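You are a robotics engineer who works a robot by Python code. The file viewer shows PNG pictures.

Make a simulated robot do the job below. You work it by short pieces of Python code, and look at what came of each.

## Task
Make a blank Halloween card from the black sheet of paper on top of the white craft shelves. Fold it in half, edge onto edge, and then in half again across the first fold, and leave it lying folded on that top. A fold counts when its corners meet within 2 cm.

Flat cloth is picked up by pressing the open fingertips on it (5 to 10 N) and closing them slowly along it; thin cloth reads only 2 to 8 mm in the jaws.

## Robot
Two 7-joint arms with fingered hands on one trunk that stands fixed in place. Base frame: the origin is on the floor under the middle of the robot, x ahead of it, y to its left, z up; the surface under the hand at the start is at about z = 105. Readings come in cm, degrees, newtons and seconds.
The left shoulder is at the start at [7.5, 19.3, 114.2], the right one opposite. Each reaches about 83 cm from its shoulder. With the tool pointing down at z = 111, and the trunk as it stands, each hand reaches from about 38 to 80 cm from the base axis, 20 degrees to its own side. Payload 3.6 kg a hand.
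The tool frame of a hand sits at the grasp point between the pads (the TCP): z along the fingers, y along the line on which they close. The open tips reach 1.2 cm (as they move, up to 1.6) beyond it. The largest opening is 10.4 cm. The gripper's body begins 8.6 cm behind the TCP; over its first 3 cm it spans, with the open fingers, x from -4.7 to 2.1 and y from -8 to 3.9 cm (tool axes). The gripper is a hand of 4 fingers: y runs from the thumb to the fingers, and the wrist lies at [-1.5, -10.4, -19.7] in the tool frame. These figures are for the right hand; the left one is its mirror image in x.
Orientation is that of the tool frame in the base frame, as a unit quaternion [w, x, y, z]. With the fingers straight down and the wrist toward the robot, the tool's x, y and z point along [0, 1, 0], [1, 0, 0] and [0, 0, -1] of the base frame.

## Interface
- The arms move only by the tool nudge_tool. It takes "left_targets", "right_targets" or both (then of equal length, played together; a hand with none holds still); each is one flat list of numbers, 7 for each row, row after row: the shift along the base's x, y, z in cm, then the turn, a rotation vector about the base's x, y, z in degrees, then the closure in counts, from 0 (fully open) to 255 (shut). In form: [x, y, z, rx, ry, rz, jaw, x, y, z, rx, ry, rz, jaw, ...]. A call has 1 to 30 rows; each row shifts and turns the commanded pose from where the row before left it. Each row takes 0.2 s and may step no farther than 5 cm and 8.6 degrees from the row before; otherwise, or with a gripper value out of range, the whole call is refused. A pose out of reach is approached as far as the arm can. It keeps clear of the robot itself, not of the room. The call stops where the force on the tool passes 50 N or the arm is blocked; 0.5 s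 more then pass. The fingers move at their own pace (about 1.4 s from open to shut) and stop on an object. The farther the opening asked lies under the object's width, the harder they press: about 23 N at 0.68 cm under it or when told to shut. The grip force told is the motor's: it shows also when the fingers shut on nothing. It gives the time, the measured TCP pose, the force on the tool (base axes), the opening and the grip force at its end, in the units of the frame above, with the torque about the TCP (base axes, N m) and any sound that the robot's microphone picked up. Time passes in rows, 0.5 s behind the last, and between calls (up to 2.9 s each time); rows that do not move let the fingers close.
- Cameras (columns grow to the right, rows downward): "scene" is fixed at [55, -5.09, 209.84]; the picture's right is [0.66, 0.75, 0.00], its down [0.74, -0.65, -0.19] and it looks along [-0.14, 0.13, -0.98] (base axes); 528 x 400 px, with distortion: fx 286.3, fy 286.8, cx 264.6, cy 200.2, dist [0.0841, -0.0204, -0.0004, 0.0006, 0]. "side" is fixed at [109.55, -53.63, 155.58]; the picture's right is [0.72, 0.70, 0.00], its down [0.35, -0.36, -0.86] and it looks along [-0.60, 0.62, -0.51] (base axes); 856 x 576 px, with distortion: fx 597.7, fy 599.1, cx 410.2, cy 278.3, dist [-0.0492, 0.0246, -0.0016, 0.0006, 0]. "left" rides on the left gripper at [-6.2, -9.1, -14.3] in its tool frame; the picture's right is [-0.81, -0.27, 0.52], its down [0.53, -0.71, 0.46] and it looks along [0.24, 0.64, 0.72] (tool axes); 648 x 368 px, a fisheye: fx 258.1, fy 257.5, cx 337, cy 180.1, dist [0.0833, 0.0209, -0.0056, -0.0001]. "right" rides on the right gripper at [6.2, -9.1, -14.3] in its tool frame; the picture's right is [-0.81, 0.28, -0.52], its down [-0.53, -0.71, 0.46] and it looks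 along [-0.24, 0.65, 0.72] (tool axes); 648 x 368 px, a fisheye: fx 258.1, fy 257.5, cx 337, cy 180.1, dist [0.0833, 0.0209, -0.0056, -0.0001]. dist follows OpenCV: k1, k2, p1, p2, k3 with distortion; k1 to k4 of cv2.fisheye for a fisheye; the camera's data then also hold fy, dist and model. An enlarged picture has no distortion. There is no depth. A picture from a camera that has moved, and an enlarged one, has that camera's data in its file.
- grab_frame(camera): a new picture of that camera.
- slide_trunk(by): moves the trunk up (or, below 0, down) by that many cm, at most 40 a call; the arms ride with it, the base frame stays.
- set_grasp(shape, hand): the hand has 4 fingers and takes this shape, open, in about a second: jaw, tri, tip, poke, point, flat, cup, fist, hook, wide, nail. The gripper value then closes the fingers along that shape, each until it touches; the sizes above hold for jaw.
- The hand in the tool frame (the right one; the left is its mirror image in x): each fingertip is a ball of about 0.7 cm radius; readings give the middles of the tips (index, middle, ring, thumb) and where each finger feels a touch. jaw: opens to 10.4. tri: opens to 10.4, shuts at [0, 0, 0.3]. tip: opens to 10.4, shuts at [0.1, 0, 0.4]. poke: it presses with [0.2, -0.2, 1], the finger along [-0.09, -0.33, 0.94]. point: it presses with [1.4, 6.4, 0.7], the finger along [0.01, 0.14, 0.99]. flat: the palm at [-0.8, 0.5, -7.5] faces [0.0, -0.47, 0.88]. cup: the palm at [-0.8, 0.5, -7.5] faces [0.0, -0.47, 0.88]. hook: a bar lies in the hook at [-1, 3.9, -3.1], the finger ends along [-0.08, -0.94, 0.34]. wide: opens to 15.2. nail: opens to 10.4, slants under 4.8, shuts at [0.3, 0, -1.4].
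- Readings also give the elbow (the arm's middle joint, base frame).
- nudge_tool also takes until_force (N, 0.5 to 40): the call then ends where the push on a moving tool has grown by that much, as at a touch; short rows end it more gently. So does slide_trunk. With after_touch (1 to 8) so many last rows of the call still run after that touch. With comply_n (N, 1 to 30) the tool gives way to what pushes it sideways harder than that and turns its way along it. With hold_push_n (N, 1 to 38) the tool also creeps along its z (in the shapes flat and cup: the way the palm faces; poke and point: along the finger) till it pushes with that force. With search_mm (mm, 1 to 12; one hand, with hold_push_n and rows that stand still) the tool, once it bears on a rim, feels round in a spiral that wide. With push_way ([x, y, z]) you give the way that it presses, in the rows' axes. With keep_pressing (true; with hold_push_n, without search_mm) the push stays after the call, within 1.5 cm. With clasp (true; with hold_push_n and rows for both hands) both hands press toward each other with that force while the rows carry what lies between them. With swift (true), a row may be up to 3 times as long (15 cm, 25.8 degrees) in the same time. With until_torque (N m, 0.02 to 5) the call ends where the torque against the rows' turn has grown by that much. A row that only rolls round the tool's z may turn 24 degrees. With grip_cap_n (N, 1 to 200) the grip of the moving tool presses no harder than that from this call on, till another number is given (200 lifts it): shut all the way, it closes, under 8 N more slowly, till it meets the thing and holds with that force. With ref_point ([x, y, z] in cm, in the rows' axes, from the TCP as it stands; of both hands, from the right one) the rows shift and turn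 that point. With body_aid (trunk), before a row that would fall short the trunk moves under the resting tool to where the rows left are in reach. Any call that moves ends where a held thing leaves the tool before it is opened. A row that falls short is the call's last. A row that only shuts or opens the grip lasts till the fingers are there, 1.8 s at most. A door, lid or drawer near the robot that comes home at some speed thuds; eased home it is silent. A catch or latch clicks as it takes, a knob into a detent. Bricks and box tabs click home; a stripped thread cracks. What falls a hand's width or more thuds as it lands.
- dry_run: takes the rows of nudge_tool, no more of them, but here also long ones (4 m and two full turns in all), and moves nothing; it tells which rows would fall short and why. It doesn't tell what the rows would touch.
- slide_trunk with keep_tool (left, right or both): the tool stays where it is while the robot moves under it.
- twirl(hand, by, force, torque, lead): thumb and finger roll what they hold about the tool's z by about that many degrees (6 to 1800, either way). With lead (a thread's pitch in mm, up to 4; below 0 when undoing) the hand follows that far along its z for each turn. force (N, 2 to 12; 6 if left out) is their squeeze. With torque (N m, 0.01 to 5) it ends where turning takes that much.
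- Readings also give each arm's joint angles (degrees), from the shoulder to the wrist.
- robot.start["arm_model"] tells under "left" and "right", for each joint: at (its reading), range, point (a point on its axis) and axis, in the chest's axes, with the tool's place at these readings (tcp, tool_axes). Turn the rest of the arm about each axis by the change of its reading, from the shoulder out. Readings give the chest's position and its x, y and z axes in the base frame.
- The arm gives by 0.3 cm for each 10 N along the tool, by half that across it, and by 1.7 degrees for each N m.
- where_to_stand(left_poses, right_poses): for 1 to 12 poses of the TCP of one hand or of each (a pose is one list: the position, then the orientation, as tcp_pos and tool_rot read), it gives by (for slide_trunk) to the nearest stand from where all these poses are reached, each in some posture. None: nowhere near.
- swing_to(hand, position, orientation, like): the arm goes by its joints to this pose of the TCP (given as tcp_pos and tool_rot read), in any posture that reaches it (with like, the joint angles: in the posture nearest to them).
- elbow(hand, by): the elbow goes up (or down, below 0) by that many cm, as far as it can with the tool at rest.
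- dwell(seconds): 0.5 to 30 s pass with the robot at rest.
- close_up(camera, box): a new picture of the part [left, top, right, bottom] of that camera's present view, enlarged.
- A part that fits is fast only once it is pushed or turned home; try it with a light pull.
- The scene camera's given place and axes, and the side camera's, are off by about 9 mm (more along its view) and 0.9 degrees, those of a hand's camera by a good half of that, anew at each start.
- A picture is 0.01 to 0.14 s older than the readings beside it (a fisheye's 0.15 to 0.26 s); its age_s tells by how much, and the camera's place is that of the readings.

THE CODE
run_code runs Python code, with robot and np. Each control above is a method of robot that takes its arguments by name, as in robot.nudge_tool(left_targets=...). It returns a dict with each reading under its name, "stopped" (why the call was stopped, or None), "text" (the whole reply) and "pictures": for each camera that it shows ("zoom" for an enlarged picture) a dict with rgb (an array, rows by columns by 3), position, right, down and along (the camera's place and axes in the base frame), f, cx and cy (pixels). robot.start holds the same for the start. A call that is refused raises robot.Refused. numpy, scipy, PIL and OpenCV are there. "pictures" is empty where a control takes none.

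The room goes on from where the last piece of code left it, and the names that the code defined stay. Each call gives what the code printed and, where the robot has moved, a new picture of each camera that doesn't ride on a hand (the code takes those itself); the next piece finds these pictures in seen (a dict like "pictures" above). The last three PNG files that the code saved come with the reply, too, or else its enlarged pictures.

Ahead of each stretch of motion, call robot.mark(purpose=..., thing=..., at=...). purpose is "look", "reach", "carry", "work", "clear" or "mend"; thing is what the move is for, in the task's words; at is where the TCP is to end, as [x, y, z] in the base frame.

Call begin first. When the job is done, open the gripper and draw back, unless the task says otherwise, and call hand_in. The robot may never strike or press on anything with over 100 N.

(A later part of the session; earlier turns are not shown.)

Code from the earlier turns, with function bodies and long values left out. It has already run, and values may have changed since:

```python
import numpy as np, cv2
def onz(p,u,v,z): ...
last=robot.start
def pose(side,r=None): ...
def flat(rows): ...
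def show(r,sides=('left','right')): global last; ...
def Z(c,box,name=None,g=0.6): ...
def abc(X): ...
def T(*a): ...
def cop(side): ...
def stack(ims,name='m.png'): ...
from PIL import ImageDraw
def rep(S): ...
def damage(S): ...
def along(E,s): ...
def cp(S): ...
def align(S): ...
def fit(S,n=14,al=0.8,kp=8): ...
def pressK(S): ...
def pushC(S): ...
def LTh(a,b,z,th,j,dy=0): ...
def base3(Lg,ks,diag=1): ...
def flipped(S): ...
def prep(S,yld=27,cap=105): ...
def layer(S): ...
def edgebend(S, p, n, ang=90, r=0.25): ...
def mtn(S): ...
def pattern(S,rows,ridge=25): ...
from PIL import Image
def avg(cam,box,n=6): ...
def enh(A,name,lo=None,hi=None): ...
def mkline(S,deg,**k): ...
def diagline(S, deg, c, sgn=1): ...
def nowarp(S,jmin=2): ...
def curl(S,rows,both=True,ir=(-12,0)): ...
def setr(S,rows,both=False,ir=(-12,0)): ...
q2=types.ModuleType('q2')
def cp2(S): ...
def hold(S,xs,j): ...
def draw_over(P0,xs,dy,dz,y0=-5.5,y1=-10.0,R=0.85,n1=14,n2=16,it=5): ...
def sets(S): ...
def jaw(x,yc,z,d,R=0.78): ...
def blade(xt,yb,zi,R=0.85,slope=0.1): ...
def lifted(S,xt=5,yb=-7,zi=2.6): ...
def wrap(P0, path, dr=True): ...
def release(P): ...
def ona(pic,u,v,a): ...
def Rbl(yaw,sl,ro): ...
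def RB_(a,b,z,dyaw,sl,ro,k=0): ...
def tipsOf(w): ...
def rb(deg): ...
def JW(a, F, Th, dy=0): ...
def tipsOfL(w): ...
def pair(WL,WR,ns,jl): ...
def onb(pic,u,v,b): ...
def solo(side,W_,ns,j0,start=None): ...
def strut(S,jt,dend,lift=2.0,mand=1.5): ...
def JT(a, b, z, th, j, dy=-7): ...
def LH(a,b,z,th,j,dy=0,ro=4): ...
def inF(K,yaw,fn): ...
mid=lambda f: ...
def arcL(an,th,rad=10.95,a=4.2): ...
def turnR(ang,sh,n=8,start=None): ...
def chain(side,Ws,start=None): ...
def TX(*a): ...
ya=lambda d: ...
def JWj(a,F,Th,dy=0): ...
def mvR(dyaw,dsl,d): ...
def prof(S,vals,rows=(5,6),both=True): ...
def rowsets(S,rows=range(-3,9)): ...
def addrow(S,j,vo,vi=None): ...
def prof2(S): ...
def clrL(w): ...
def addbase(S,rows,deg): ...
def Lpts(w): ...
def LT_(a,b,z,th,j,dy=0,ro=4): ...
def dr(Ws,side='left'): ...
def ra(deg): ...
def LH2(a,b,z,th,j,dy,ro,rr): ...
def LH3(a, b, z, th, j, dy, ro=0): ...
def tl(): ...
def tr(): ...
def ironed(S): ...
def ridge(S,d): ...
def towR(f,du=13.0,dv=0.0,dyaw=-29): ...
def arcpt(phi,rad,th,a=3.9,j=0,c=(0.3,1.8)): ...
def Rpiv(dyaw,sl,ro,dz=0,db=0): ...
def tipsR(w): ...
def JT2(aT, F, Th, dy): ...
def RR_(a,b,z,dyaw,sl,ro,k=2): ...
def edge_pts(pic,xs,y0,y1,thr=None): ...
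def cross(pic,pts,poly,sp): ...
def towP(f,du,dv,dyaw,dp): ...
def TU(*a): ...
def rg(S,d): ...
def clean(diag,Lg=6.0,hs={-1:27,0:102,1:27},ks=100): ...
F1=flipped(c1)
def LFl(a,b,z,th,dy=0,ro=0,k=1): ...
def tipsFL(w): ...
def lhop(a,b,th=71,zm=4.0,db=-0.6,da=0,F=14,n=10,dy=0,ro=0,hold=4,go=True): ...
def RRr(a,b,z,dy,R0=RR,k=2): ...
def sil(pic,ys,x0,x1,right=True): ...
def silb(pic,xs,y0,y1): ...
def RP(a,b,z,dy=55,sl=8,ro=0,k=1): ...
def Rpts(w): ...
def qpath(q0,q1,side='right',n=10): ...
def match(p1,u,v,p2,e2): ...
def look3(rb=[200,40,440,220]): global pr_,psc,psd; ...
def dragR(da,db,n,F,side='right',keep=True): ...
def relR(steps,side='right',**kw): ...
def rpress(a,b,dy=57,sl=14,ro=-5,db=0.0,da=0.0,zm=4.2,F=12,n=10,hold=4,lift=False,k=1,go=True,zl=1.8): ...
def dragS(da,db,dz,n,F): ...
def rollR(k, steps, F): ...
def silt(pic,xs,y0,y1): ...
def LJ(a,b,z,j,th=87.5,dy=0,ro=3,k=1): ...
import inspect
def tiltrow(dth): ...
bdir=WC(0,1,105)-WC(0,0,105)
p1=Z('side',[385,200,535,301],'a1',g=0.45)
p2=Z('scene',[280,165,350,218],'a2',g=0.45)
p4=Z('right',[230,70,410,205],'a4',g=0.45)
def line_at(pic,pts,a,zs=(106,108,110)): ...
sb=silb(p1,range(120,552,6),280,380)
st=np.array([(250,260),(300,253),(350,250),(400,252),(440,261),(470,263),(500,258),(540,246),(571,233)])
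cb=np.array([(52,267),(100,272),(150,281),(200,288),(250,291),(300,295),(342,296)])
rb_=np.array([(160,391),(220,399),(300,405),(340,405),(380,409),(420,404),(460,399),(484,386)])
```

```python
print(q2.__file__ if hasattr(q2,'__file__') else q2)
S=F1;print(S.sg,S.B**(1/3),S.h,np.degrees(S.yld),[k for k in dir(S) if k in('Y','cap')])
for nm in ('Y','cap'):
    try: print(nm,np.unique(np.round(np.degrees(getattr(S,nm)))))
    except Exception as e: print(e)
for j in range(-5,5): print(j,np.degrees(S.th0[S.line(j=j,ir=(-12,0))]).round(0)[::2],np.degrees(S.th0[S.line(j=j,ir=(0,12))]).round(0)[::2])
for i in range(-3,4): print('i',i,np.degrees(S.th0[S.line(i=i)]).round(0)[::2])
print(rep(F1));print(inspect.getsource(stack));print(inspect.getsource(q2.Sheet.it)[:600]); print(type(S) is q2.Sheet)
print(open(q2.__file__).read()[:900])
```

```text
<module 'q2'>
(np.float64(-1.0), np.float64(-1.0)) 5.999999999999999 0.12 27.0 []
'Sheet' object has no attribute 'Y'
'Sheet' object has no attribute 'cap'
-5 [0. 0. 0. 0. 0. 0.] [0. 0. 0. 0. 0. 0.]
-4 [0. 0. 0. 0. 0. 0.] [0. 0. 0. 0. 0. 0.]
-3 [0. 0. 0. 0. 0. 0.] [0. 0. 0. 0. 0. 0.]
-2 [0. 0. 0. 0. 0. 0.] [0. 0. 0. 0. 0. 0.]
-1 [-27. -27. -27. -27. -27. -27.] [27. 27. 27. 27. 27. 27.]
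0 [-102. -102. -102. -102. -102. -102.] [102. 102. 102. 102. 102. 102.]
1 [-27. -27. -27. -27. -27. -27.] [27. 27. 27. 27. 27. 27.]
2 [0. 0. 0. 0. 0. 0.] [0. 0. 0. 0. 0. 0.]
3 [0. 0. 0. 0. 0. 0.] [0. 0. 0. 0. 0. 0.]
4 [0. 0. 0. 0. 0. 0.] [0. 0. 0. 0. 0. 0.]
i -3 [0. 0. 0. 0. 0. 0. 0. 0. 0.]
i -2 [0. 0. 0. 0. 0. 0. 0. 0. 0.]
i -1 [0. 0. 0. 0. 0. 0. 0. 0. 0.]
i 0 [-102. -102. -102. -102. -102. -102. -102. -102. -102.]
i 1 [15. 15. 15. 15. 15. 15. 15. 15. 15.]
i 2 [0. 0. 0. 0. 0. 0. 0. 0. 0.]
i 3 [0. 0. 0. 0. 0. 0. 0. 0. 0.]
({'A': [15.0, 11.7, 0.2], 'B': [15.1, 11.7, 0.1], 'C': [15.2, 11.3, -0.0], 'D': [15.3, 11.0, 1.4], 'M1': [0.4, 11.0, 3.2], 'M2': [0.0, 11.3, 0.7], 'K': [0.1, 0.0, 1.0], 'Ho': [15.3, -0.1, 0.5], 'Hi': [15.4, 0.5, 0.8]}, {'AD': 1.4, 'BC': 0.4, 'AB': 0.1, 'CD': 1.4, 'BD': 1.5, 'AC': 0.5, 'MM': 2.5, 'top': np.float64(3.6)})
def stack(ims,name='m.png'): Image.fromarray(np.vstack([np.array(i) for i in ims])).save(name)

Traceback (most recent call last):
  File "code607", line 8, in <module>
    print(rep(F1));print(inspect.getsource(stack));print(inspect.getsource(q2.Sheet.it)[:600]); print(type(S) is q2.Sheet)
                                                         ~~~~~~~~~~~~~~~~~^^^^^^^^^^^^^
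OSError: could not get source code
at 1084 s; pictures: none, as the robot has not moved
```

```python
import scipy.sparse as sp,time,copy
from scipy.sparse.linalg import splu
from scipy.spatial import cKDTree
Hm=1.27
def dt_(a,b): return np.einsum('ij,ij->i',a,b)
WT=np.array([(1,0,0),(0,1,0),(0,0,1),(.5,.5,0),(0,.5,.5),(.5,0,.5),(1/3,1/3,1/3),(2/3,1/6,1/6),(1/6,2/3,1/6),(1/6,1/6,2/3)])
def step3(s,balls,n=8,damp=0.3,mx=0.12,Y=55,mu=(1.2,0.5,0.4),plastic=True,tol=3e-3):
    # balls: list of (centre, radius, displacement in this step, mu factor)
    N3=3*s.N;Xs=s.X.copy();t0=s.th0.copy();Y=np.radians(Y);eps=0.01
    def jac(ids,G):
        cols=(ids[:,:,None]*3+np.arange(3)).reshape(len(ids),-1)
        return sp.csr_matrix((G.ravel(),cols.ravel(),np.arange(len(ids)+1)*G.shape[1]),shape=(len(ids),N3))
    def fric(ids,wts,nn,Nf,u,Js,rs):
        t1=np.cross(nn,np.array([0.9,0.1,0.13]));t1/=np.linalg.norm(t1,axis=1)[:,None]+1e-9;t2=np.cross(nn,t1)
        u1,u2=dt_(u,t1),dt_(u,t2);w=np.sqrt(Nf/np.maximum(np.hypot(u1,u2),eps))
        for t,uu in((t1,u1),(t2,u2)):
            Js.append(jac(ids,(wts[:,:,None]*t[:,None,:]).reshape(len(ids),-1)*w[:,None]));rs.append(uu*w)
    s.bf=[np.zeros(3) for _ in balls]
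    for q in range(n):
        X=s.X;th,G=s.ang(X);s.prev=th;dX=X-Xs
        if plastic: s.th0=np.clip(t0,th-Y,th+Y)
        Js=[jac(s.hg,G*np.sqrt(s.k)[:,None])];rs=[(th-s.th0)*np.sqrt(s.k)]
        d=X[s.E[:,0]]-X[s.E[:,1]];l=np.sqrt(dt_(d,d));d=d/l[:,None]
        Js.append(jac(s.E,np.c_[d,-d]*np.sqrt(s.ks)));rs.append((l-s.L)*np.sqrt(s.ks))
        ids,Gc,pen=s.contacts(X)
        if len(ids):
            Js.append(jac(ids,Gc*np.sqrt(s.kc)*np.where(pen<0,1,.15)[:,None]));rs.append(np.minimum(pen,0)*np.sqrt(s.kc))
            m=pen<0
            if m.any() and mu[1]>0:
                nn=Gc[m,:3];wts=np.einsum('ikj,ij->ik',Gc[m].reshape(-1,4,3),nn);u=np.einsum('ik,ikj->ij',wts,dX[ids[m]])
                fric(ids[m],wts,nn,-pen[m]*s.kc*mu[1],u,Js,rs)
        P=X[s.T];cen=P.mean(1)
        for ib,(c,R,dc,mf) in enumerate(balls):
            tt=np.where(np.linalg.norm(cen-c,axis=1)<R+1.1)[0]
            s.bf[ib]=np.zeros(3)
            if not len(tt): continue
            Q=np.einsum('wk,tkj->twj',WT,P[tt])-c;dq=np.linalg.norm(Q,axis=2);w_=dq.argmin(1);ar=np.arange(len(tt));dq=dq[ar,w_];Q=Q[ar,w_];m=dq<R
            if m.any():
                nn=Q[m]/dq[m,None];wts=WT[w_[m]];ii=s.T[tt[m]];kb=s.kc*2
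                Js.append(jac(ii,(wts[:,:,None]*nn[:,None,:]).reshape(len(ii),-1)*np.sqrt(kb)));rs.append((dq[m]-R)*np.sqrt(kb))
                s.bf[ib]=(nn*((R-dq[m])*kb)[:,None]).sum(0)
                if mf>0: fric(ii,wts,nn,(R-dq[m])*kb*mu[0]*mf,np.einsum('ik,ikj->ij',wts,dX[ii])-dc,Js,rs)
        J=sp.vstack(Js).tocsr();r=np.concatenate(rs);g=(J.T@r).reshape(-1,3)-s.fext;g[:,2]+=s.w*s.g
        D=np.ones((s.N,3))*damp*s.B/125
        m=X[:,2]<0.02;kt=s.kc*3;g[m,2]+=kt*np.minimum(X[m,2],0);D[m,2]+=kt*np.where(X[m,2]<0,1,.01)
        wf=mu[2]*kt*np.maximum(-X[m,2],0)/np.maximum(np.linalg.norm(dX[m,:2],axis=1),eps);g[m,:2]+=wf[:,None]*dX[m,:2];D[m,:2]+=wf[:,None]+0.5
        for v,p in s.pins.items():
            p=np.array(p,float);ok=~np.isnan(p);kp=s.kc;g[v,ok]+=kp*(X[v,ok]-p[ok]);D[v,ok]+=kp
        ten=np.abs(l-s.L)*s.ks/l*0.3
        Lp=sp.coo_matrix((np.r_[ten,ten,-ten,-ten],(np.r_[s.E[:,0],s.E[:,1],s.E[:,0],s.E[:,1]],np.r_[s.E[:,0],s.E[:,1],s.E[:,1],s.E[:,0]])),shape=(s.N,s.N))
        Hh=(J.T@J+sp.diags(D.ravel())+sp.kron(Lp,sp.eye(3))).tocsc()
        dx=-splu(Hh,permc_spec='MMD_AT_PLUS_A',diag_pivot_thresh=0,options=dict(SymmetricMode=True)).solve(g.ravel()).reshape(-1,3)
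        mm=np.sqrt(dt_(dx,dx).max());s.X=X+dx*min(1,mx/mm)
        if mm<tol: break
    return q,mm
vid=lambda i,j:(i+12)*19+(j+9)
def prof(S,i): return S.X[[vid(i,j) for j in range(-9,10)]]
def sets(S,i0=-12,i1=-8,js=range(-8,9),sg=-1): return {j:int(round(sg*np.degrees(S.th0[S.line(j=j,ir=(i0,i1))]).mean())) for j in js}
def drawprof(S,balls=(),iis=(12,9,6,3),sc=19,sz=(300,150)):
    im=Image.new('RGB',(sz[0]*len(iis),sz[1]),'white');d=ImageDraw.Draw(im)
    for k,i in enumerate(iis):
        f=lambda p:(k*sz[0]+62+sc*p[1],sz[1]-8-sc*p[2])
        d.line([(k*sz[0],sz[1]-8),((k+1)*sz[0]-5,sz[1]-8)],fill='gray')
        for ii,col in((-i,'red'),(i,'green')):
            P=prof(S,ii);d.line([f(p) for p in P],fill=col)
            for j,c in((9,'blue'),(8,'black')):
                x,y=f(P[j]);d.ellipse([x-2,y-2,x+2,y+2],fill=c)
        a0=prof(S,-i)[9][0]
        for c,R,*_ in balls:
            if abs(c[0]-a0)<2: x,y=f(c);d.ellipse([x-sc*R,y-sc*R,x+sc*R,y+sc*R],outline='purple')
    return im
S=cp2(F1);S.pins={};t=time.time();print(step3(S,[],n=20,plastic=False),time.time()-t);print(rep(S))
stack([drawprof(S)])
```

```text
(1, np.float64(0.0015859373522598553)) 0.12311863899230957
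({'A': [15.0, 11.7, 0.2], 'B': [15.1, 11.7, 0.1], 'C': [15.2, 11.3, -0.0], 'D': [15.3, 11.0, 1.4], 'M1': [0.4, 11.0, 3.2], 'M2': [0.0, 11.3, 0.7], 'K': [0.1, 0.0, 1.0], 'Ho': [15.3, -0.1, 0.5], 'Hi': [15.4, 0.5, 0.8]}, {'AD': 1.4, 'BC': 0.4, 'AB': 0.1, 'CD': 1.4, 'BD': 1.5, 'AC': 0.5, 'MM': 2.5, 'top': np.float64(3.6)})
at 1084 s; pictures: m.png
```

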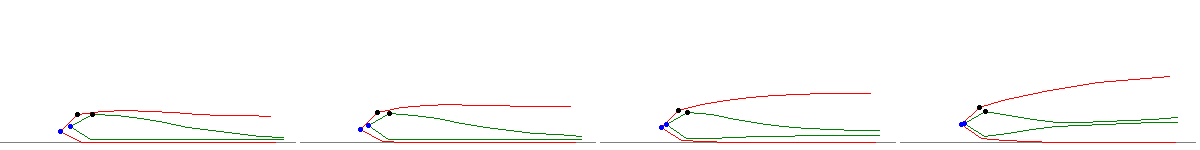

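```python
def edge(S,v,w):
    a,b=S.hg[:,0],S.hg[:,1];return ((a==vid(*v))&(b==vid(*w)))|((b==vid(*v))&(a==vid(*w)))
def setstate(Y,val=-45,it=4,B=None):
    S=cp2(F1);S.pins={};c=178-Y;r=np.radians
    nb=min(Y,30)
    for j,v in ((-1,nb),(0,c),(1,nb)): S.th0[S.line(j=j,ir=(-12,0))]=-r(v);S.th0[S.line(j=j,ir=(0,12))]=r(v)
    S.th0[S.line(j=-1,ir=(-12,-it-1))]=-r(c);S.th0[S.line(j=0,ir=(-12,-it))]=-r(Y*0.8);S.th0[S.line(j=1,ir=(-12,-it))]=-r(5)
    S.th0[edge(S,(-it-1,-1),(-it,0))]=-r(c*0.8)
    S.th0[S.line(j=-4,ir=(-12,-6))]=-r(val)
    S.th0[S.line(i=0)]=-r(c)
    return S
t=time.time();ims=[];SS={}
for Y,val in((55,0),(55,-45),(35,-30)):
    S=setstate(Y,val);print(step3(S,[],n=150,plastic=False,mu=(0,0,0),damp=0.1),round(time.time()-t));print(Y,val,rep(S),S.X[vid(-12,-1)].round(1));ims.append(drawprof(S,sz=(300,200)));SS[Y,val]=S
stack(ims)
```

```text
(149, np.float64(0.14055957969307123)) 8
55 0 ({'A': [15.0, 11.6, 0.2], 'B': [15.0, 11.8, 0.1], 'C': [15.0, 11.6, -0.0], 'D': [15.9, 9.7, 0.7], 'M1': [1.1, 10.8, 3.8], 'M2': [-0.2, 11.3, 0.7], 'K': [0.1, -0.0, 0.6], 'Ho': [15.3, 0.2, 0.6], 'Hi': [15.4, 0.4, 0.7]}, {'AD': 2.2, 'BC': 0.2, 'AB': 0.2, 'CD': 2.2, 'BD': 2.4, 'AC': 0.2, 'MM': 3.4, 'top': np.float64(3.8)}) [15.3 -0.3  1.8]
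(149, np.float64(0.08821614641364944)) 17
55 -45 ({'A': [15.0, 11.7, 0.2], 'B': [15.0, 11.8, 0.1], 'C': [15.0, 11.6, -0.0], 'D': [16.1, 9.6, 2.1], 'M1': [1.0, 10.8, 4.0], 'M2': [-0.2, 11.3, 0.7], 'K': [0.1, -0.0, 0.6], 'Ho': [15.3, 0.2, 0.8], 'Hi': [15.4, 0.5, 0.8]}, {'AD': 3.0, 'BC': 0.2, 'AB': 0.1, 'CD': 3.1, 'BD': 3.2, 'AC': 0.2, 'MM': 3.5, 'top': np.float64(4.0)}) [15.3 -0.3  2. ]
(149, np.float64(0.14730446508228257)) 25
35 -30 ({'A': [14.9, 11.8, 0.2], 'B': [15.0, 11.8, 0.1], 'C': [15.0, 11.7, -0.0], 'D': [16.2, 9.4, 1.6], 'M1': [1.2, 10.6, 4.3], 'M2': [-0.2, 11.2, 0.6], 'K': [0.1, -0.1, 0.6], 'Ho': [15.3, 0.3, 0.8], 'Hi': [15.4, 0.5, 0.9]}, {'AD': 3.1, 'BC': 0.1, 'AB': 0.1, 'CD': 3.0, 'BD': 3.1, 'AC': 0.2, 'MM': 4.0, 'top': np.float64(4.3)}) [15.3 -0.6  1.8]
at 1084 s; pictures: m.png
```

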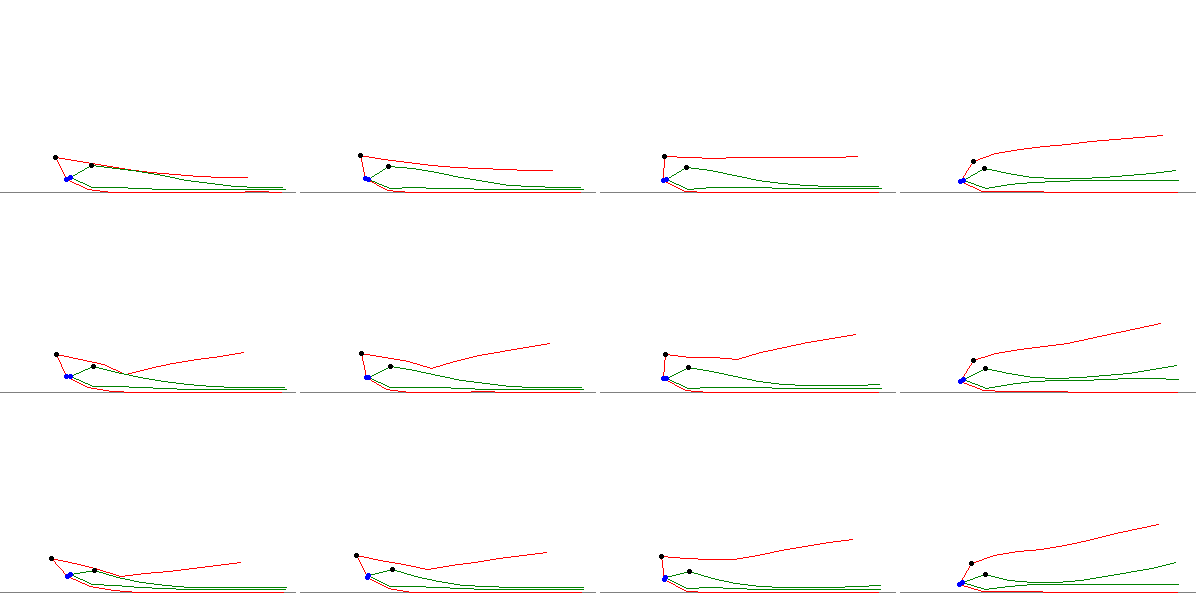

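```python
def setstate2(Y,rows,val=-45,it=4):
    S=cp2(SS[55,-45]);c=178-Y;r=np.radians
    for j,v in rows.items(): S.th0[S.line(j=j,ir=(-12,-it-(j<0)))]=-r(v)
    S.th0[S.line(j=-4,ir=(-12,-6))]=-r(val)
    return S
t=time.time();ims=[];S2={}
for k,(rows,val) in enumerate((({-1:105,-2:20,0:10,1:0},-45),({-1:120,-2:0,0:0,1:-15},-45),({-1:100,-2:10,0:0,1:0},-45))):
    S=setstate2(55,rows,val);print(step3(S,[],n=200,plastic=False,mu=(0,0,0),damp=0.05,mx=0.2),round(time.time()-t));print(rows,val,rep(S),S.X[vid(-12,-1)].round(1));ims.append(drawprof(S,sz=(300,200)));S2[k]=S
stack(ims)
```

```text
(199, np.float64(0.1768164608829103)) 11
{-1: 105, -2: 20, 0: 10, 1: 0} -45 ({'A': [14.7, 12.0, 0.2], 'B': [14.9, 12.0, 0.1], 'C': [14.9, 11.7, -0.0], 'D': [16.1, 9.5, 2.6], 'M1': [1.0, 10.5, 4.4], 'M2': [-0.3, 11.1, 0.6], 'K': [0.2, -0.2, 0.6], 'Ho': [15.4, 0.5, 1.0], 'Hi': [15.5, 0.8, 1.2]}, {'AD': 3.7, 'BC': 0.3, 'AB': 0.2, 'CD': 3.6, 'BD': 3.7, 'AC': 0.4, 'MM': 4.1, 'top': np.float64(4.4)}) [15.4 -0.3  2. ]
(199, np.float64(0.12000736031238816)) 21
{-1: 120, -2: 0, 0: 0, 1: -15} -45 ({'A': [14.7, 12.0, 0.2], 'B': [14.9, 11.9, 0.1], 'C': [14.9, 11.8, -0.0], 'D': [16.1, 9.3, 3.1], 'M1': [1.0, 10.3, 4.8], 'M2': [-0.2, 11.1, 0.7], 'K': [0.3, -0.2, 0.6], 'Ho': [15.4, 0.5, 1.2], 'Hi': [15.5, 0.8, 1.5]}, {'AD': 4.2, 'BC': 0.1, 'AB': 0.2, 'CD': 4.2, 'BD': 4.1, 'AC': 0.3, 'MM': 4.3, 'top': np.float64(4.8)}) [15.4 -0.5  1.9]
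(199, np.float64(0.1536123237348263)) 31
{-1: 100, -2: 10, 0: 0, 1: 0} -45 ({'A': [14.8, 11.9, 0.2], 'B': [15.0, 11.8, 0.1], 'C': [15.0, 11.6, -0.0], 'D': [16.0, 9.4, 2.7], 'M1': [1.0, 10.6, 4.5], 'M2': [-0.1, 11.2, 0.7], 'K': [0.1, -0.1, 0.6], 'Ho': [15.3, 0.4, 1.2], 'Hi': [15.4, 0.7, 1.4]}, {'AD': 3.7, 'BC': 0.2, 'AB': 0.2, 'CD': 3.6, 'BD': 3.7, 'AC': 0.4, 'MM': 4.0, 'top': np.float64(4.6)}) [15.3 -0.5  2.1]
at 1084 s; pictures: m.png
```

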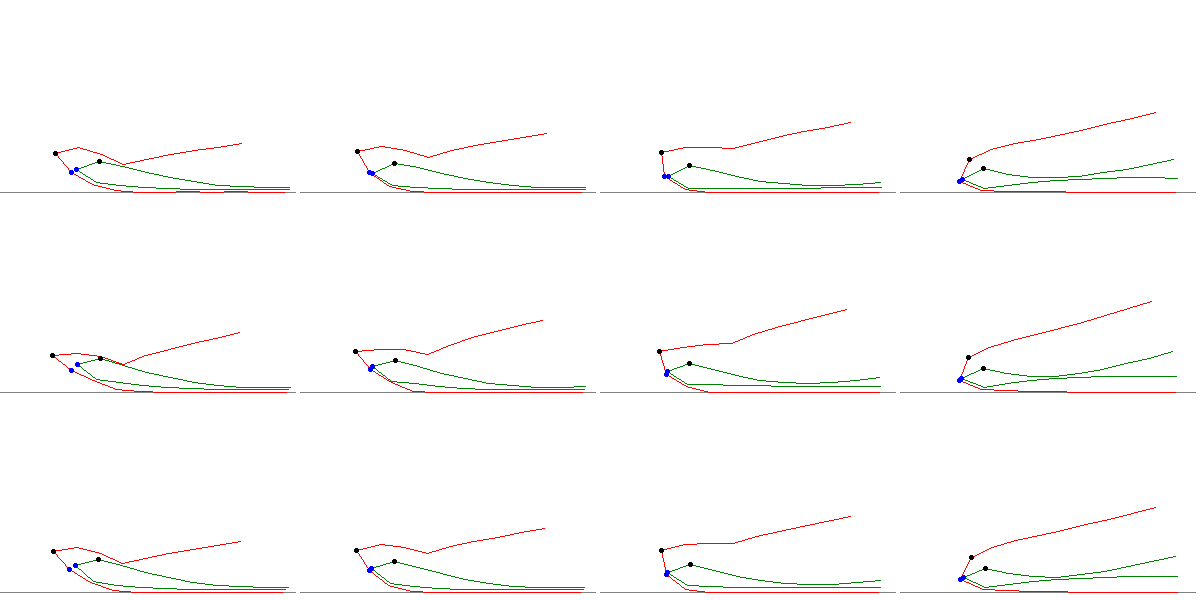

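```python
t=time.time();ims=[];S3={}
for k,(g_,rows,val) in enumerate(((0.3,{-1:105,-2:20,0:10,1:0},-45),(0.3,{-1:123,-2:10,0:20,1:0},-45),(0.55,{-1:105,-2:10,0:10,1:0},-45))):
    S=setstate2(55,rows,val);S.g=g_;print(step3(S,[],n=250,plastic=False,mu=(0,0,0),damp=0.02,mx=0.25),round(time.time()-t));print(g_,rows,val,rep(S),S.X[vid(-12,-1)].round(1));ims.append(drawprof(S,sz=(300,200)));S3[k]=S
stack(ims)
```

```text
(249, np.float64(0.114725326524869)) 10
0.3 {-1: 105, -2: 20, 0: 10, 1: 0} -45 ({'A': [14.9, 11.1, 4.9], 'B': [15.0, 11.8, 1.6], 'C': [15.0, 11.8, -0.0], 'D': [16.3, 6.7, 7.3], 'M1': [1.2, 7.7, 8.9], 'M2': [-0.1, 11.4, 1.0], 'K': [0.1, 0.1, 0.5], 'Ho': [15.3, 0.4, 0.6], 'Hi': [15.4, 0.6, 0.8]}, {'AD': 5.2, 'BC': 1.6, 'AB': 3.4, 'CD': 9.0, 'BD': 7.8, 'AC': 5.0, 'MM': 8.8, 'top': np.float64(8.9)}) [15.3 -0.8  1.1]
(249, np.float64(0.21041836484527107)) 20
0.3 {-1: 123, -2: 10, 0: 20, 1: 0} -45 ({'A': [14.9, 11.5, 3.9], 'B': [14.9, 11.9, 1.6], 'C': [15.0, 11.8, -0.0], 'D': [16.4, 7.6, 6.2], 'M1': [1.3, 8.4, 8.1], 'M2': [-0.1, 11.3, 1.0], 'K': [0.2, -0.1, 0.5], 'Ho': [15.3, 0.4, 0.5], 'Hi': [15.4, 0.6, 0.8]}, {'AD': 4.8, 'BC': 1.6, 'AB': 2.3, 'CD': 7.6, 'BD': 6.5, 'AC': 3.9, 'MM': 7.8, 'top': np.float64(8.1)}) [15.4 -0.8  1.1]
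(249, np.float64(0.19979402507147817)) 30
0.55 {-1: 105, -2: 10, 0: 10, 1: 0} -45 ({'A': [14.9, 11.8, 1.5], 'B': [15.0, 11.7, 0.2], 'C': [15.0, 11.6, -0.0], 'D': [16.1, 8.8, 4.6], 'M1': [1.0, 10.0, 5.9], 'M2': [-0.1, 11.3, 0.8], 'K': [0.1, -0.0, 0.6], 'Ho': [15.3, 0.3, 1.0], 'Hi': [15.4, 0.5, 1.2]}, {'AD': 4.5, 'BC': 0.2, 'AB': 1.3, 'CD': 5.5, 'BD': 5.4, 'AC': 1.5, 'MM': 5.4, 'top': np.float64(6.0)}) [15.3 -0.6  1.8]
at 1084 s; pictures: m.png
```

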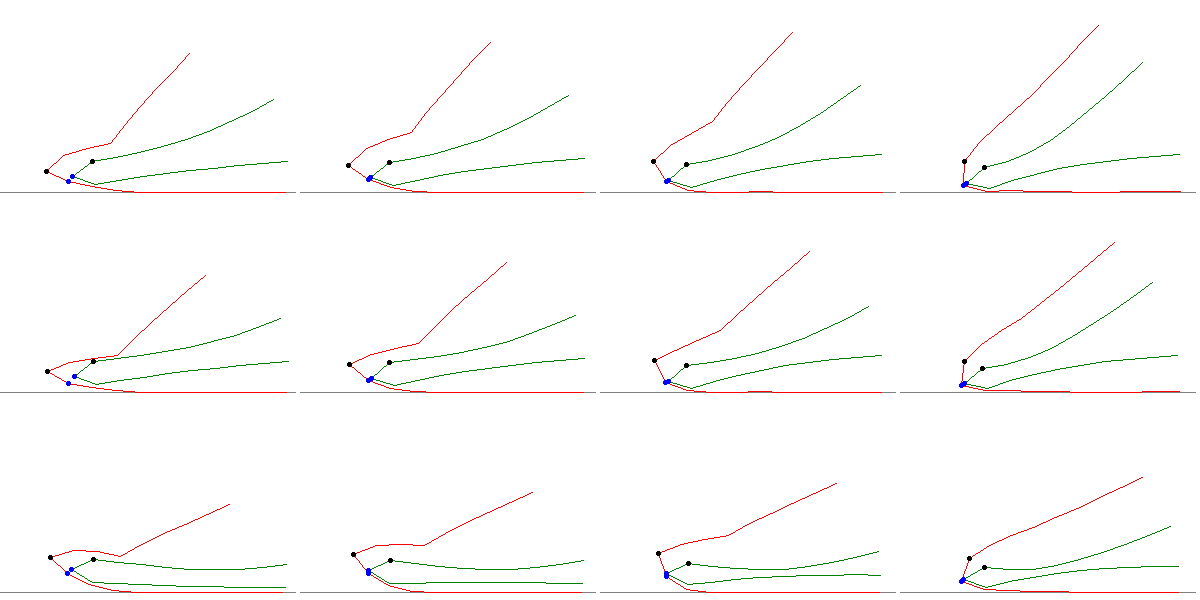

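```python
S=setstate2(55,{-1:100,-2:10,0:-5,1:-10},-60);S.g=0.7;print(step3(S,[],n=250,plastic=False,mu=(0,0,0),damp=0.02,mx=0.25));print(rep(S),S.X[vid(-12,-1)].round(1));S0=S
def play(S,keys,ds=0.2,n=6,Y=55,mu=(1.2,0.5,0.4),ims=None,R=0.8,mf=None,lab=True):
    # keys: list of arrays (nb,3) ball centres
    ims=[] if ims is None else ims
    for A,B in zip(keys[:-1],keys[1:]):
        A=np.array(A,float);B=np.array(B,float);m=max(1,int(np.ceil(np.linalg.norm(B-A,axis=1).max()/ds)))
        for k in range(1,m+1):
            C=A+(B-A)*k/m;dc=(B-A)/m
            bl=[(C[i],R,dc[i],1.0 if mf is None else mf[i]) for i in range(len(C))]
            step3(S,bl,n=n,Y=Y,mu=mu)
        step3(S,[(c,r,0*d,f) for c,r,d,f in bl],n=n,Y=Y,mu=mu)
        ims.append(drawprof(S,bl,iis=(12,10,8,5),sz=(300,110)))
    return ims
t=time.time();S=cp2(S0)
def Lh(b,z,bt,zt): return [(11.5,b,z),(13.2,b,z),(14.8,b,z+0.2),(12.1,bt,zt)]
ims=play(S,[Lh(5,6,11,5.5),Lh(5,2.4,11,1.7),Lh(5,1.6,11,0.95)],ds=0.25);S1=cp2(S);print(time.time()-t,rep(S),S.bf[3].round(0));stack([drawprof(S0,sz=(300,200))]+ims)
```

```text
(249, np.float64(0.1835113293914388))
({'A': [14.8, 11.9, 1.4], 'B': [15.0, 11.8, 0.1], 'C': [15.0, 11.7, -0.0], 'D': [16.1, 8.6, 4.9], 'M1': [1.0, 9.9, 6.0], 'M2': [-0.1, 11.3, 0.8], 'K': [0.1, -0.0, 0.5], 'Ho': [15.3, 0.4, 1.2], 'Hi': [15.3, 0.6, 1.5]}, {'AD': 5.0, 'BC': 0.1, 'AB': 1.3, 'CD': 5.9, 'BD': 5.9, 'AC': 1.4, 'MM': 5.5, 'top': np.float64(6.2)}) [15.2 -0.6  2. ]
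6.124416828155518 ({'A': [15.1, 11.4, 0.2], 'B': [15.2, 11.4, 0.1], 'C': [15.2, 11.2, -0.0], 'D': [16.3, 8.5, 0.3], 'M1': [2.0, 10.6, 4.7], 'M2': [0.1, 11.3, 0.8], 'K': [0.0, 0.0, 0.8], 'Ho': [15.2, -0.1, 0.9], 'Hi': [15.3, 0.1, 0.9]}, {'AD': 3.1, 'BC': 0.2, 'AB': 0.1, 'CD': 2.9, 'BD': 3.1, 'AC': 0.3, 'MM': 4.4, 'top': np.float64(4.7)}) [  38.   68. -347.]
at 1084 s; pictures: m.png
```

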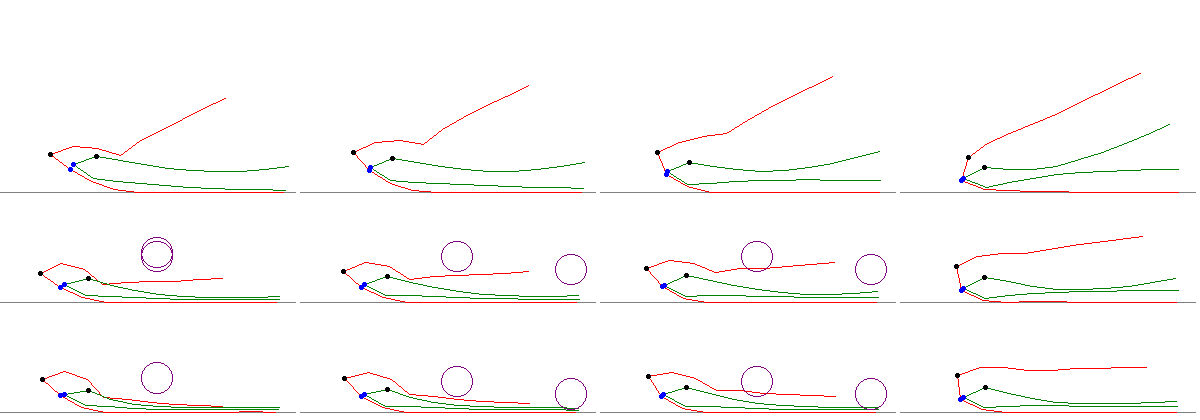

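```python
def Rh(b,z,a=(10.8,13.3)): return [(x,b,z) for x in a]
def free(S,n=150):
    S=cp2(S);step3(S,[],n=n,plastic=False,mu=(0,0,0),damp=0.03,mx=0.25);return S
t=time.time();S=cp2(S1);L=Lh(5,1.6,11,0.9)
keys=[L+Rh(*p) for p in ((-2.2,1.3),(-1.2,1.6),(-0.4,2.0),(0.4,2.0),(1.1,1.5),(1.4,0.95))]
ims=play(S,keys,ds=0.15,n=8);S2_=cp2(S);print(time.time()-t,rep(S),sets(S));Sf=free(S);print(rep(Sf));stack(ims+[drawprof(Sf,sz=(300,200))])
```

```text
19.5426082611084 ({'A': [15.1, 12.2, 0.2], 'B': [15.0, 12.9, 0.0], 'C': [15.3, 11.7, -0.0], 'D': [15.6, 10.4, 0.9], 'M1': [0.7, 12.5, 3.3], 'M2': [0.1, 12.4, 0.0], 'K': [0.0, 1.2, 1.8], 'Ho': [15.2, 1.6, 1.1], 'Hi': [15.3, 1.8, 0.5]}, {'AD': 2.0, 'BC': 1.2, 'AB': 0.7, 'CD': 1.6, 'BD': 2.7, 'AC': 0.6, 'MM': 3.4, 'top': np.float64(3.3)}) {-8: 0, -7: 0, -6: 0, -5: 0, -4: -60, -3: 0, -2: 10, -1: 100, 0: -3, 1: 51, 2: 0, 3: 0, 4: 0, 5: 0, 6: 0, 7: 0, 8: 0}
({'A': [14.9, 12.6, 0.2], 'B': [15.2, 12.4, 0.1], 'C': [15.3, 12.1, -0.0], 'D': [16.1, 10.1, 3.2], 'M1': [1.0, 11.6, 4.6], 'M2': [0.1, 12.2, 0.6], 'K': [0.0, 0.9, 0.7], 'Ho': [15.2, 1.2, 1.0], 'Hi': [15.3, 1.3, 1.2]}, {'AD': 4.1, 'BC': 0.3, 'AB': 0.4, 'CD': 3.9, 'BD': 4.0, 'AC': 0.7, 'MM': 4.1, 'top': np.float64(4.6)})
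at 1084 s; pictures: m.png
```

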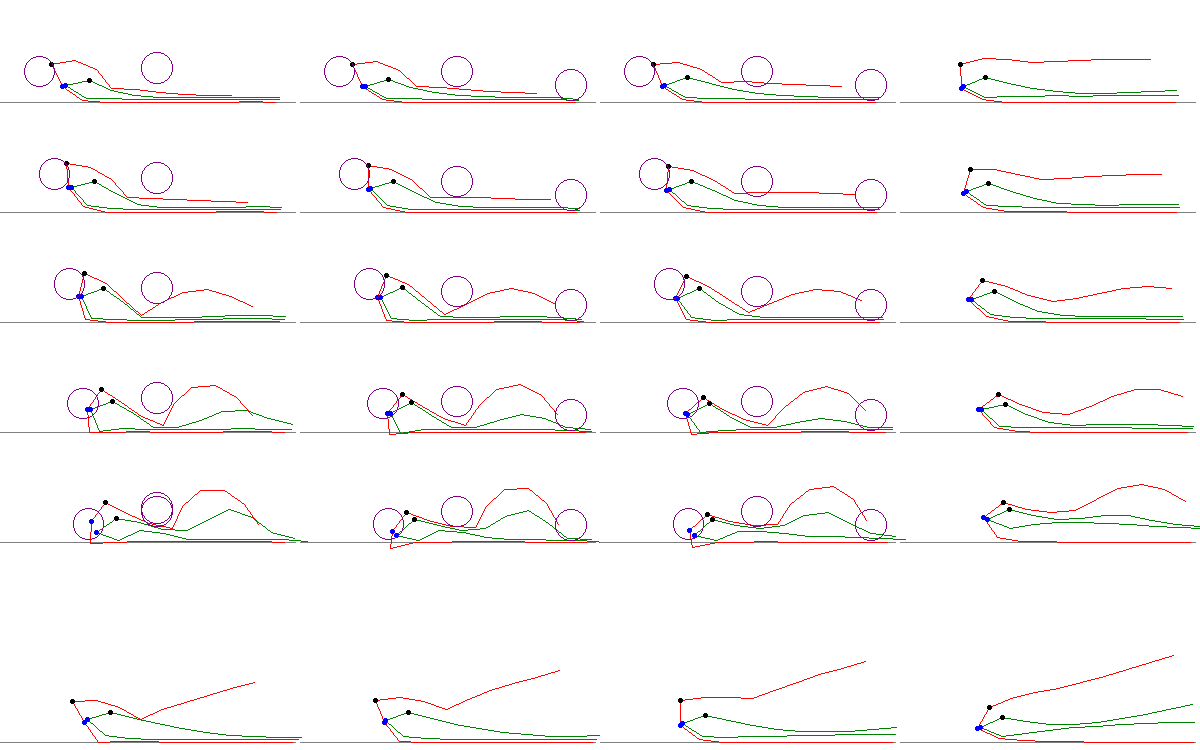

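```python
t=time.time();S=cp2(S0)
ims=play(S,[Lh(6.3,6,11.3,5.5),Lh(7,2.4,11.3,1.7),Lh(7.2,1.6,11.3,0.9)],ds=0.25);S1b=cp2(S)
L=Lh(7.2,1.6,11.3,0.9)
keys=[L+Rh(*p) for p in ((-2.4,1.9),(-1.2,2.0),(-0.3,2.1))]
ims=play(S,keys,ds=0.15,n=8,ims=ims[1:]);print(rep(S))
Lc=Lh(7.4,1.0,11.3,0.9)
keys=[L+Rh(-0.3,2.1),Lc+Rh(-0.3,2.1),Lc+Rh(-0.3,3.2),Lc+Rh(0.9,3.2),Lc+Rh(1.1,2.0),Lc+Rh(1.2,1.05)]
ims=play(S,keys,ds=0.15,n=8,ims=ims);print(time.time()-t,rep(S),sets(S));Sf=free(S);print(rep(Sf));stack(ims+[drawprof(Sf,sz=(300,200))])
```

```text
({'A': [15.0, 11.8, 0.2], 'B': [15.1, 11.7, 0.1], 'C': [15.1, 11.5, -0.0], 'D': [15.7, 10.0, 0.3], 'M1': [0.9, 11.1, 3.6], 'M2': [-0.0, 11.4, 0.6], 'K': [0.1, 0.1, 0.8], 'Ho': [15.3, 0.5, 1.2], 'Hi': [15.4, 0.6, 1.2]}, {'AD': 1.9, 'BC': 0.2, 'AB': 0.2, 'CD': 1.6, 'BD': 1.8, 'AC': 0.4, 'MM': 3.1, 'top': np.float64(3.6)})
40.829160928726196 ({'A': [15.0, 12.1, 0.3], 'B': [15.1, 12.1, 0.1], 'C': [15.1, 11.8, 0.0], 'D': [15.8, 10.2, 0.5], 'M1': [0.9, 11.4, 3.4], 'M2': [-0.1, 11.7, 0.5], 'K': [0.1, 0.4, 0.7], 'Ho': [15.3, 0.5, 0.3], 'Hi': [15.4, 0.7, 0.4]}, {'AD': 2.1, 'BC': 0.3, 'AB': 0.2, 'CD': 1.8, 'BD': 2.1, 'AC': 0.4, 'MM': 3.1, 'top': np.float64(3.4)}) {-8: 0, -7: 0, -6: 0, -5: 0, -4: -60, -3: 19, -2: 10, -1: 33, 0: 95, 1: -5, 2: 0, 3: 0, 4: 0, 5: 0, 6: 0, 7: 0, 8: 0}
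({'A': [14.9, 12.1, 0.2], 'B': [15.1, 12.1, 0.1], 'C': [15.2, 11.8, -0.0], 'D': [15.8, 10.5, 2.9], 'M1': [0.6, 11.2, 4.0], 'M2': [-0.0, 11.7, 0.6], 'K': [0.1, 0.4, 0.6], 'Ho': [15.3, 0.4, 0.4], 'Hi': [15.4, 0.8, 0.9]}, {'AD': 3.3, 'BC': 0.3, 'AB': 0.2, 'CD': 3.2, 'BD': 3.3, 'AC': 0.5, 'MM': 3.5, 'top': np.float64(4.1)})
at 1084 s; pictures: m.png
```

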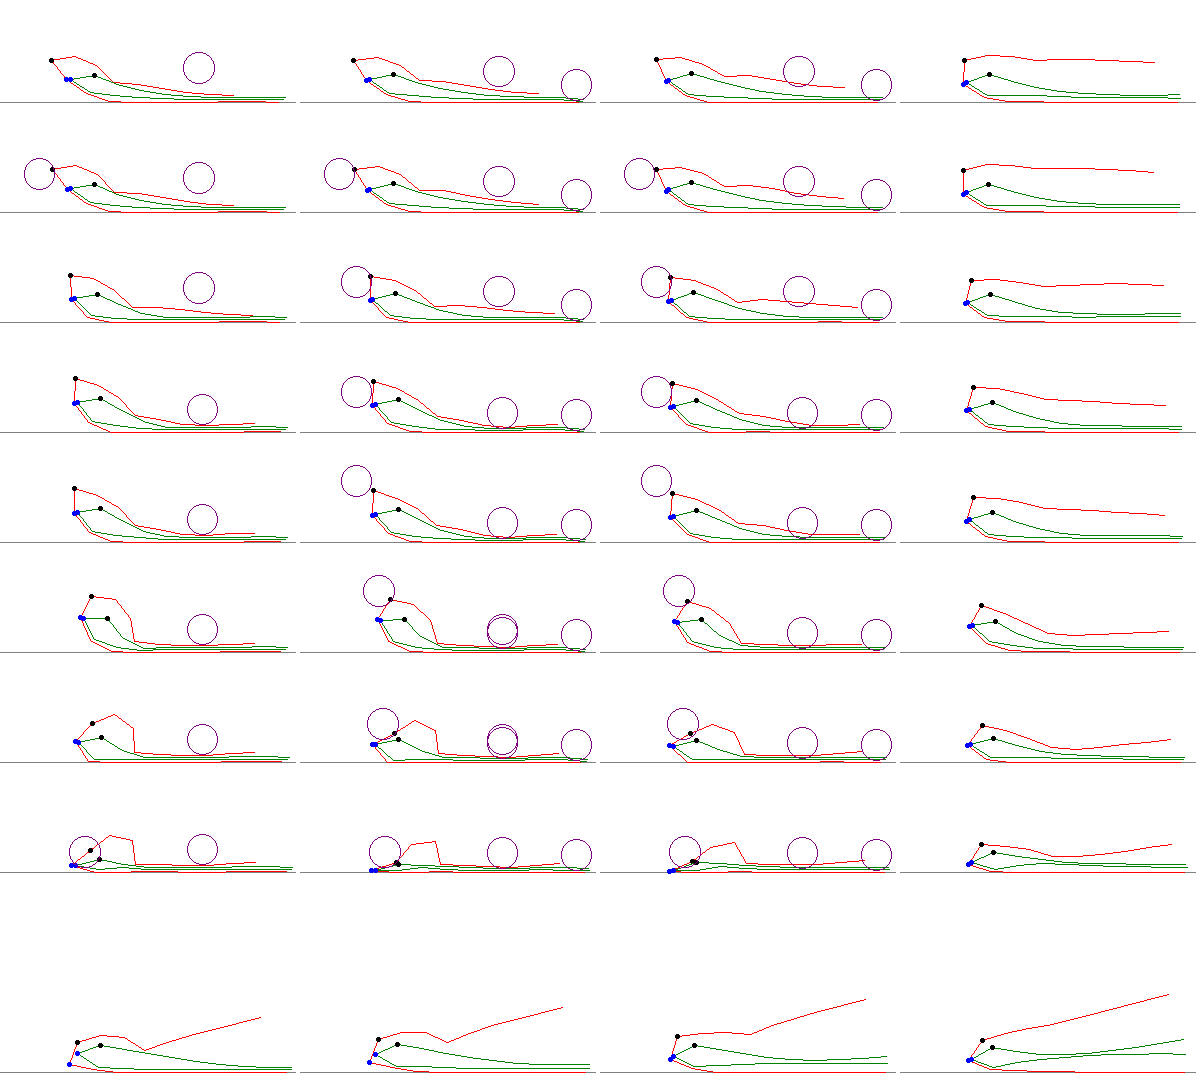

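```python
SA=Sf;t=time.time();S=cp2(SA)
def Lp(b,z,bt): return [(11.5,b,z),(13.2,b,z),(14.8,b,z+0.1),(12.1,bt,z)]
ims=play(S,[Lp(2.9,4,8.0),Lp(2.9,1.6,8.0),Lp(2.9,0.95,8.0)],ds=0.25,n=8)[1:];SB=cp2(S)
for c in (0.4,0.8,1.1):
    p=c-0.4 if c<1 else 0.8
    play(S,[Lp(2.9+p,0.95,8.0-p),Lp(2.9+c,0.95,8.0-c)],ds=0.08,n=8,ims=ims,mu=(1.5,0.5,0.2));print(c,sets(S),sets(S,8,12,sg=1))
Sf2=free(S);print(time.time()-t,rep(Sf2));stack(ims+[drawprof(Sf2,sz=(300,150))])
```

```text
0.4 {-8: 0, -7: 0, -6: 0, -5: 21, -4: -60, -3: 19, -2: 10, -1: 36, 0: 96, 1: -5, 2: 0, 3: 0, 4: 0, 5: 0, 6: 0, 7: 0, 8: 0} {-8: 0, -7: 0, -6: 0, -5: 0, -4: 0, -3: 0, -2: 0, -1: 30, 0: 123, 1: 30, 2: 0, 3: 0, 4: 0, 5: 0, 6: 0, 7: 0, 8: 0}
0.8 {-8: 0, -7: 0, -6: 0, -5: 63, -4: -60, -3: 19, -2: 10, -1: 36, 0: 99, 1: -5, 2: 0, 3: 0, 4: 0, 5: 0, 6: 0, 7: 0, 8: 0} {-8: 0, -7: 0, -6: 0, -5: 0, -4: 0, -3: 0, -2: 0, -1: 30, 0: 123, 1: 30, 2: 0, 3: 0, 4: 0, 5: 0, 6: 0, 7: 0, 8: 0}
1.1 {-8: 0, -7: 0, -6: 0, -5: 87, -4: -60, -3: 19, -2: 10, -1: 36, 0: 100, 1: -5, 2: 0, 3: 0, 4: 0, 5: 0, 6: 0, 7: 0, 8: 0} {-8: 0, -7: 0, -6: 0, -5: 0, -4: 0, -3: 0, -2: 0, -1: 30, 0: 123, 1: 30, 2: 0, 3: 0, 4: 0, 5: 0, 6: 0, 7: 0, 8: 0}
24.564701795578003 ({'A': [14.2, 13.3, 3.0], 'B': [14.2, 13.6, 2.0], 'C': [15.5, 11.7, -0.0], 'D': [16.1, 8.9, 5.3], 'M1': [1.0, 10.0, 7.4], 'M2': [0.2, 12.4, 0.0], 'K': [-0.0, 0.9, 0.6], 'Ho': [15.1, 0.3, 0.0], 'Hi': [15.3, 2.4, 0.3]}, {'AD': 5.3, 'BC': 3.0, 'AB': 1.0, 'CD': 6.0, 'BD': 6.0, 'AC': 3.6, 'MM': 7.8, 'top': np.float64(7.4)})
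at 1084 s; pictures: m.png
```

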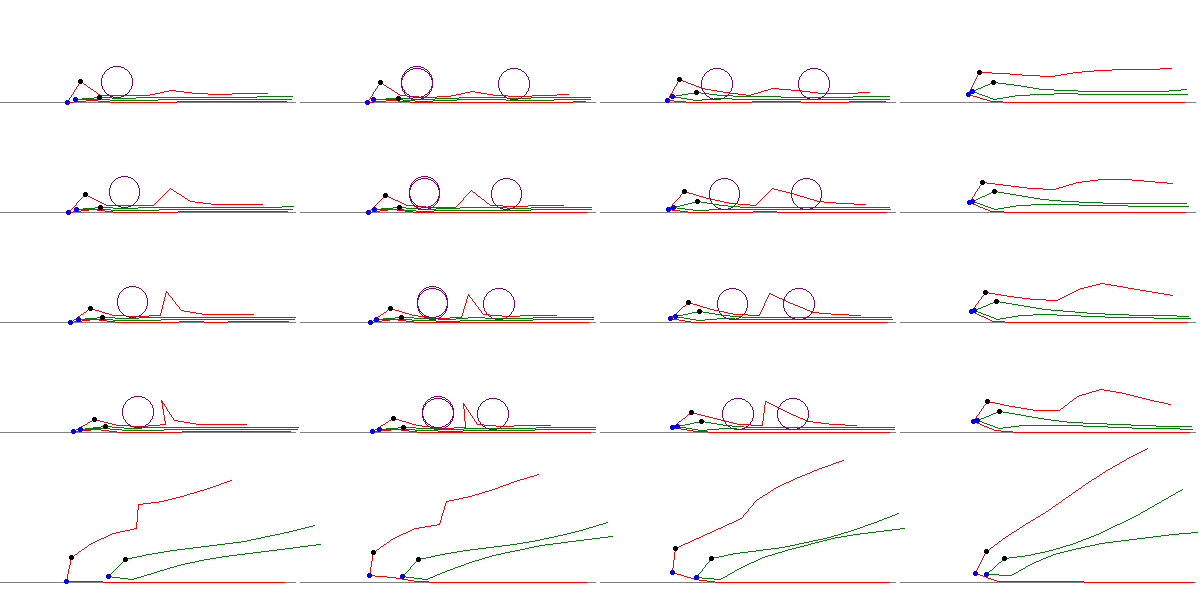

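```python
p,R=pose('left');th=R@np.array(last['left_fingertips'][3])
rows=[[0,0,0,*tiltrow(-0.8),208]]
for j in (198,188,178): rows.append([*(-bdir*0.2),0,0,0,j])
rows.append([0,0,0,0,0,0,178])
robot.mark(purpose='mend',thing='black sheet: top layer of the card',at=(p-bdir*0.6).round(1).tolist())
r=robot.nudge_tool(left_targets=flat(rows),hold_push_n=11,push_way=[0,0,-1]);show(r,('left',));print(tl(),abc(cop('left')).round(1))
p,R=pose('left');th=R@np.array(last['left_fingertips'][3])
rows=[[0,0,0,*tiltrow(2.7),178]]*3+[[0,0,0,0,0,0,178]]
print(robot.dry_run(left_targets=flat(rows))['text'][:100])
r=robot.nudge_tool(left_targets=flat(rows),hold_push_n=9,push_way=[0,0,-1],ref_point=th.round(2).tolist(),keep_pressing=True);show(r,('left',));print(tl(),abc(cop('left')).round(1))
p3=Z('left',[290,150,430,290],'a3',g=0.45);p4=Z('right',[230,70,410,205],'a4');p1=Z('side',[385,200,535,301],'a1')
```

```text
t 1085.1 stopped None
left tcp uvz [ 16.1   14.67 106.14] F [0.2, 0.0, 11.6] T [0.1, 0.1, -0.01] gap 3.5 grip 11.7 q [-10.9, 106.1, 54.3, 111.4, 113.1, -57.8, -7.3] elbow [-22.92  10.04 121.44]
   tips [[18.63, 14.12, 105.86], [18.45, 15.77, 105.87], [18.24, 17.4, 106.01], [14.07, 14.58, 105.86]]
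  | left_touch: [-, -, -, [-0.43, -2.28, 1.14]]
  | left joints allow a turn about the tool's z of: [140.0, -170.0]
  | chest position: [5.66, -0.12, 115.12]
[[11.18, 5.74, 105.86], [12.84, 5.87, 105.87], [14.47, 6.04, 106.01], [11.77, 10.28, 105.86]] [ 11.9   9.5 105. ]
every row is in reach
left fingertips at the last pose, as now bent (base frame): [[48.9, 24.0, 105.
t 1087.1 stopped None
left tcp uvz [ 16.14  14.84 106.36] F [0.7, -1.1, 12.3] T [-0.12, -0.17, -0.04] gap 2.44 grip 0.7 q [-11.0, 112.4, 53.7, 107.4, 115.0, -63.0, -5.9] elbow [-20.51  10.22 123.59]
   tips [[18.05, 14.28, 105.97], [17.93, 15.94, 105.83], [17.52, 17.56, 106.04], [14.29, 14.81, 106.15]]
  | left_still pressing with: 9
  | left joints allow a turn about the tool's z of: [110.0, -140.0]
  | chest position: [5.85, -0.04, 115.14]
[[11.36, 6.31, 105.97], [13.02, 6.39, 105.83], [14.65, 6.75, 106.04], [11.99, 10.06, 106.15]] [ 12.2   6.7 105. ]
at 1087 s; pictures: scene, side, a3.png, a4.png, a1.png
```

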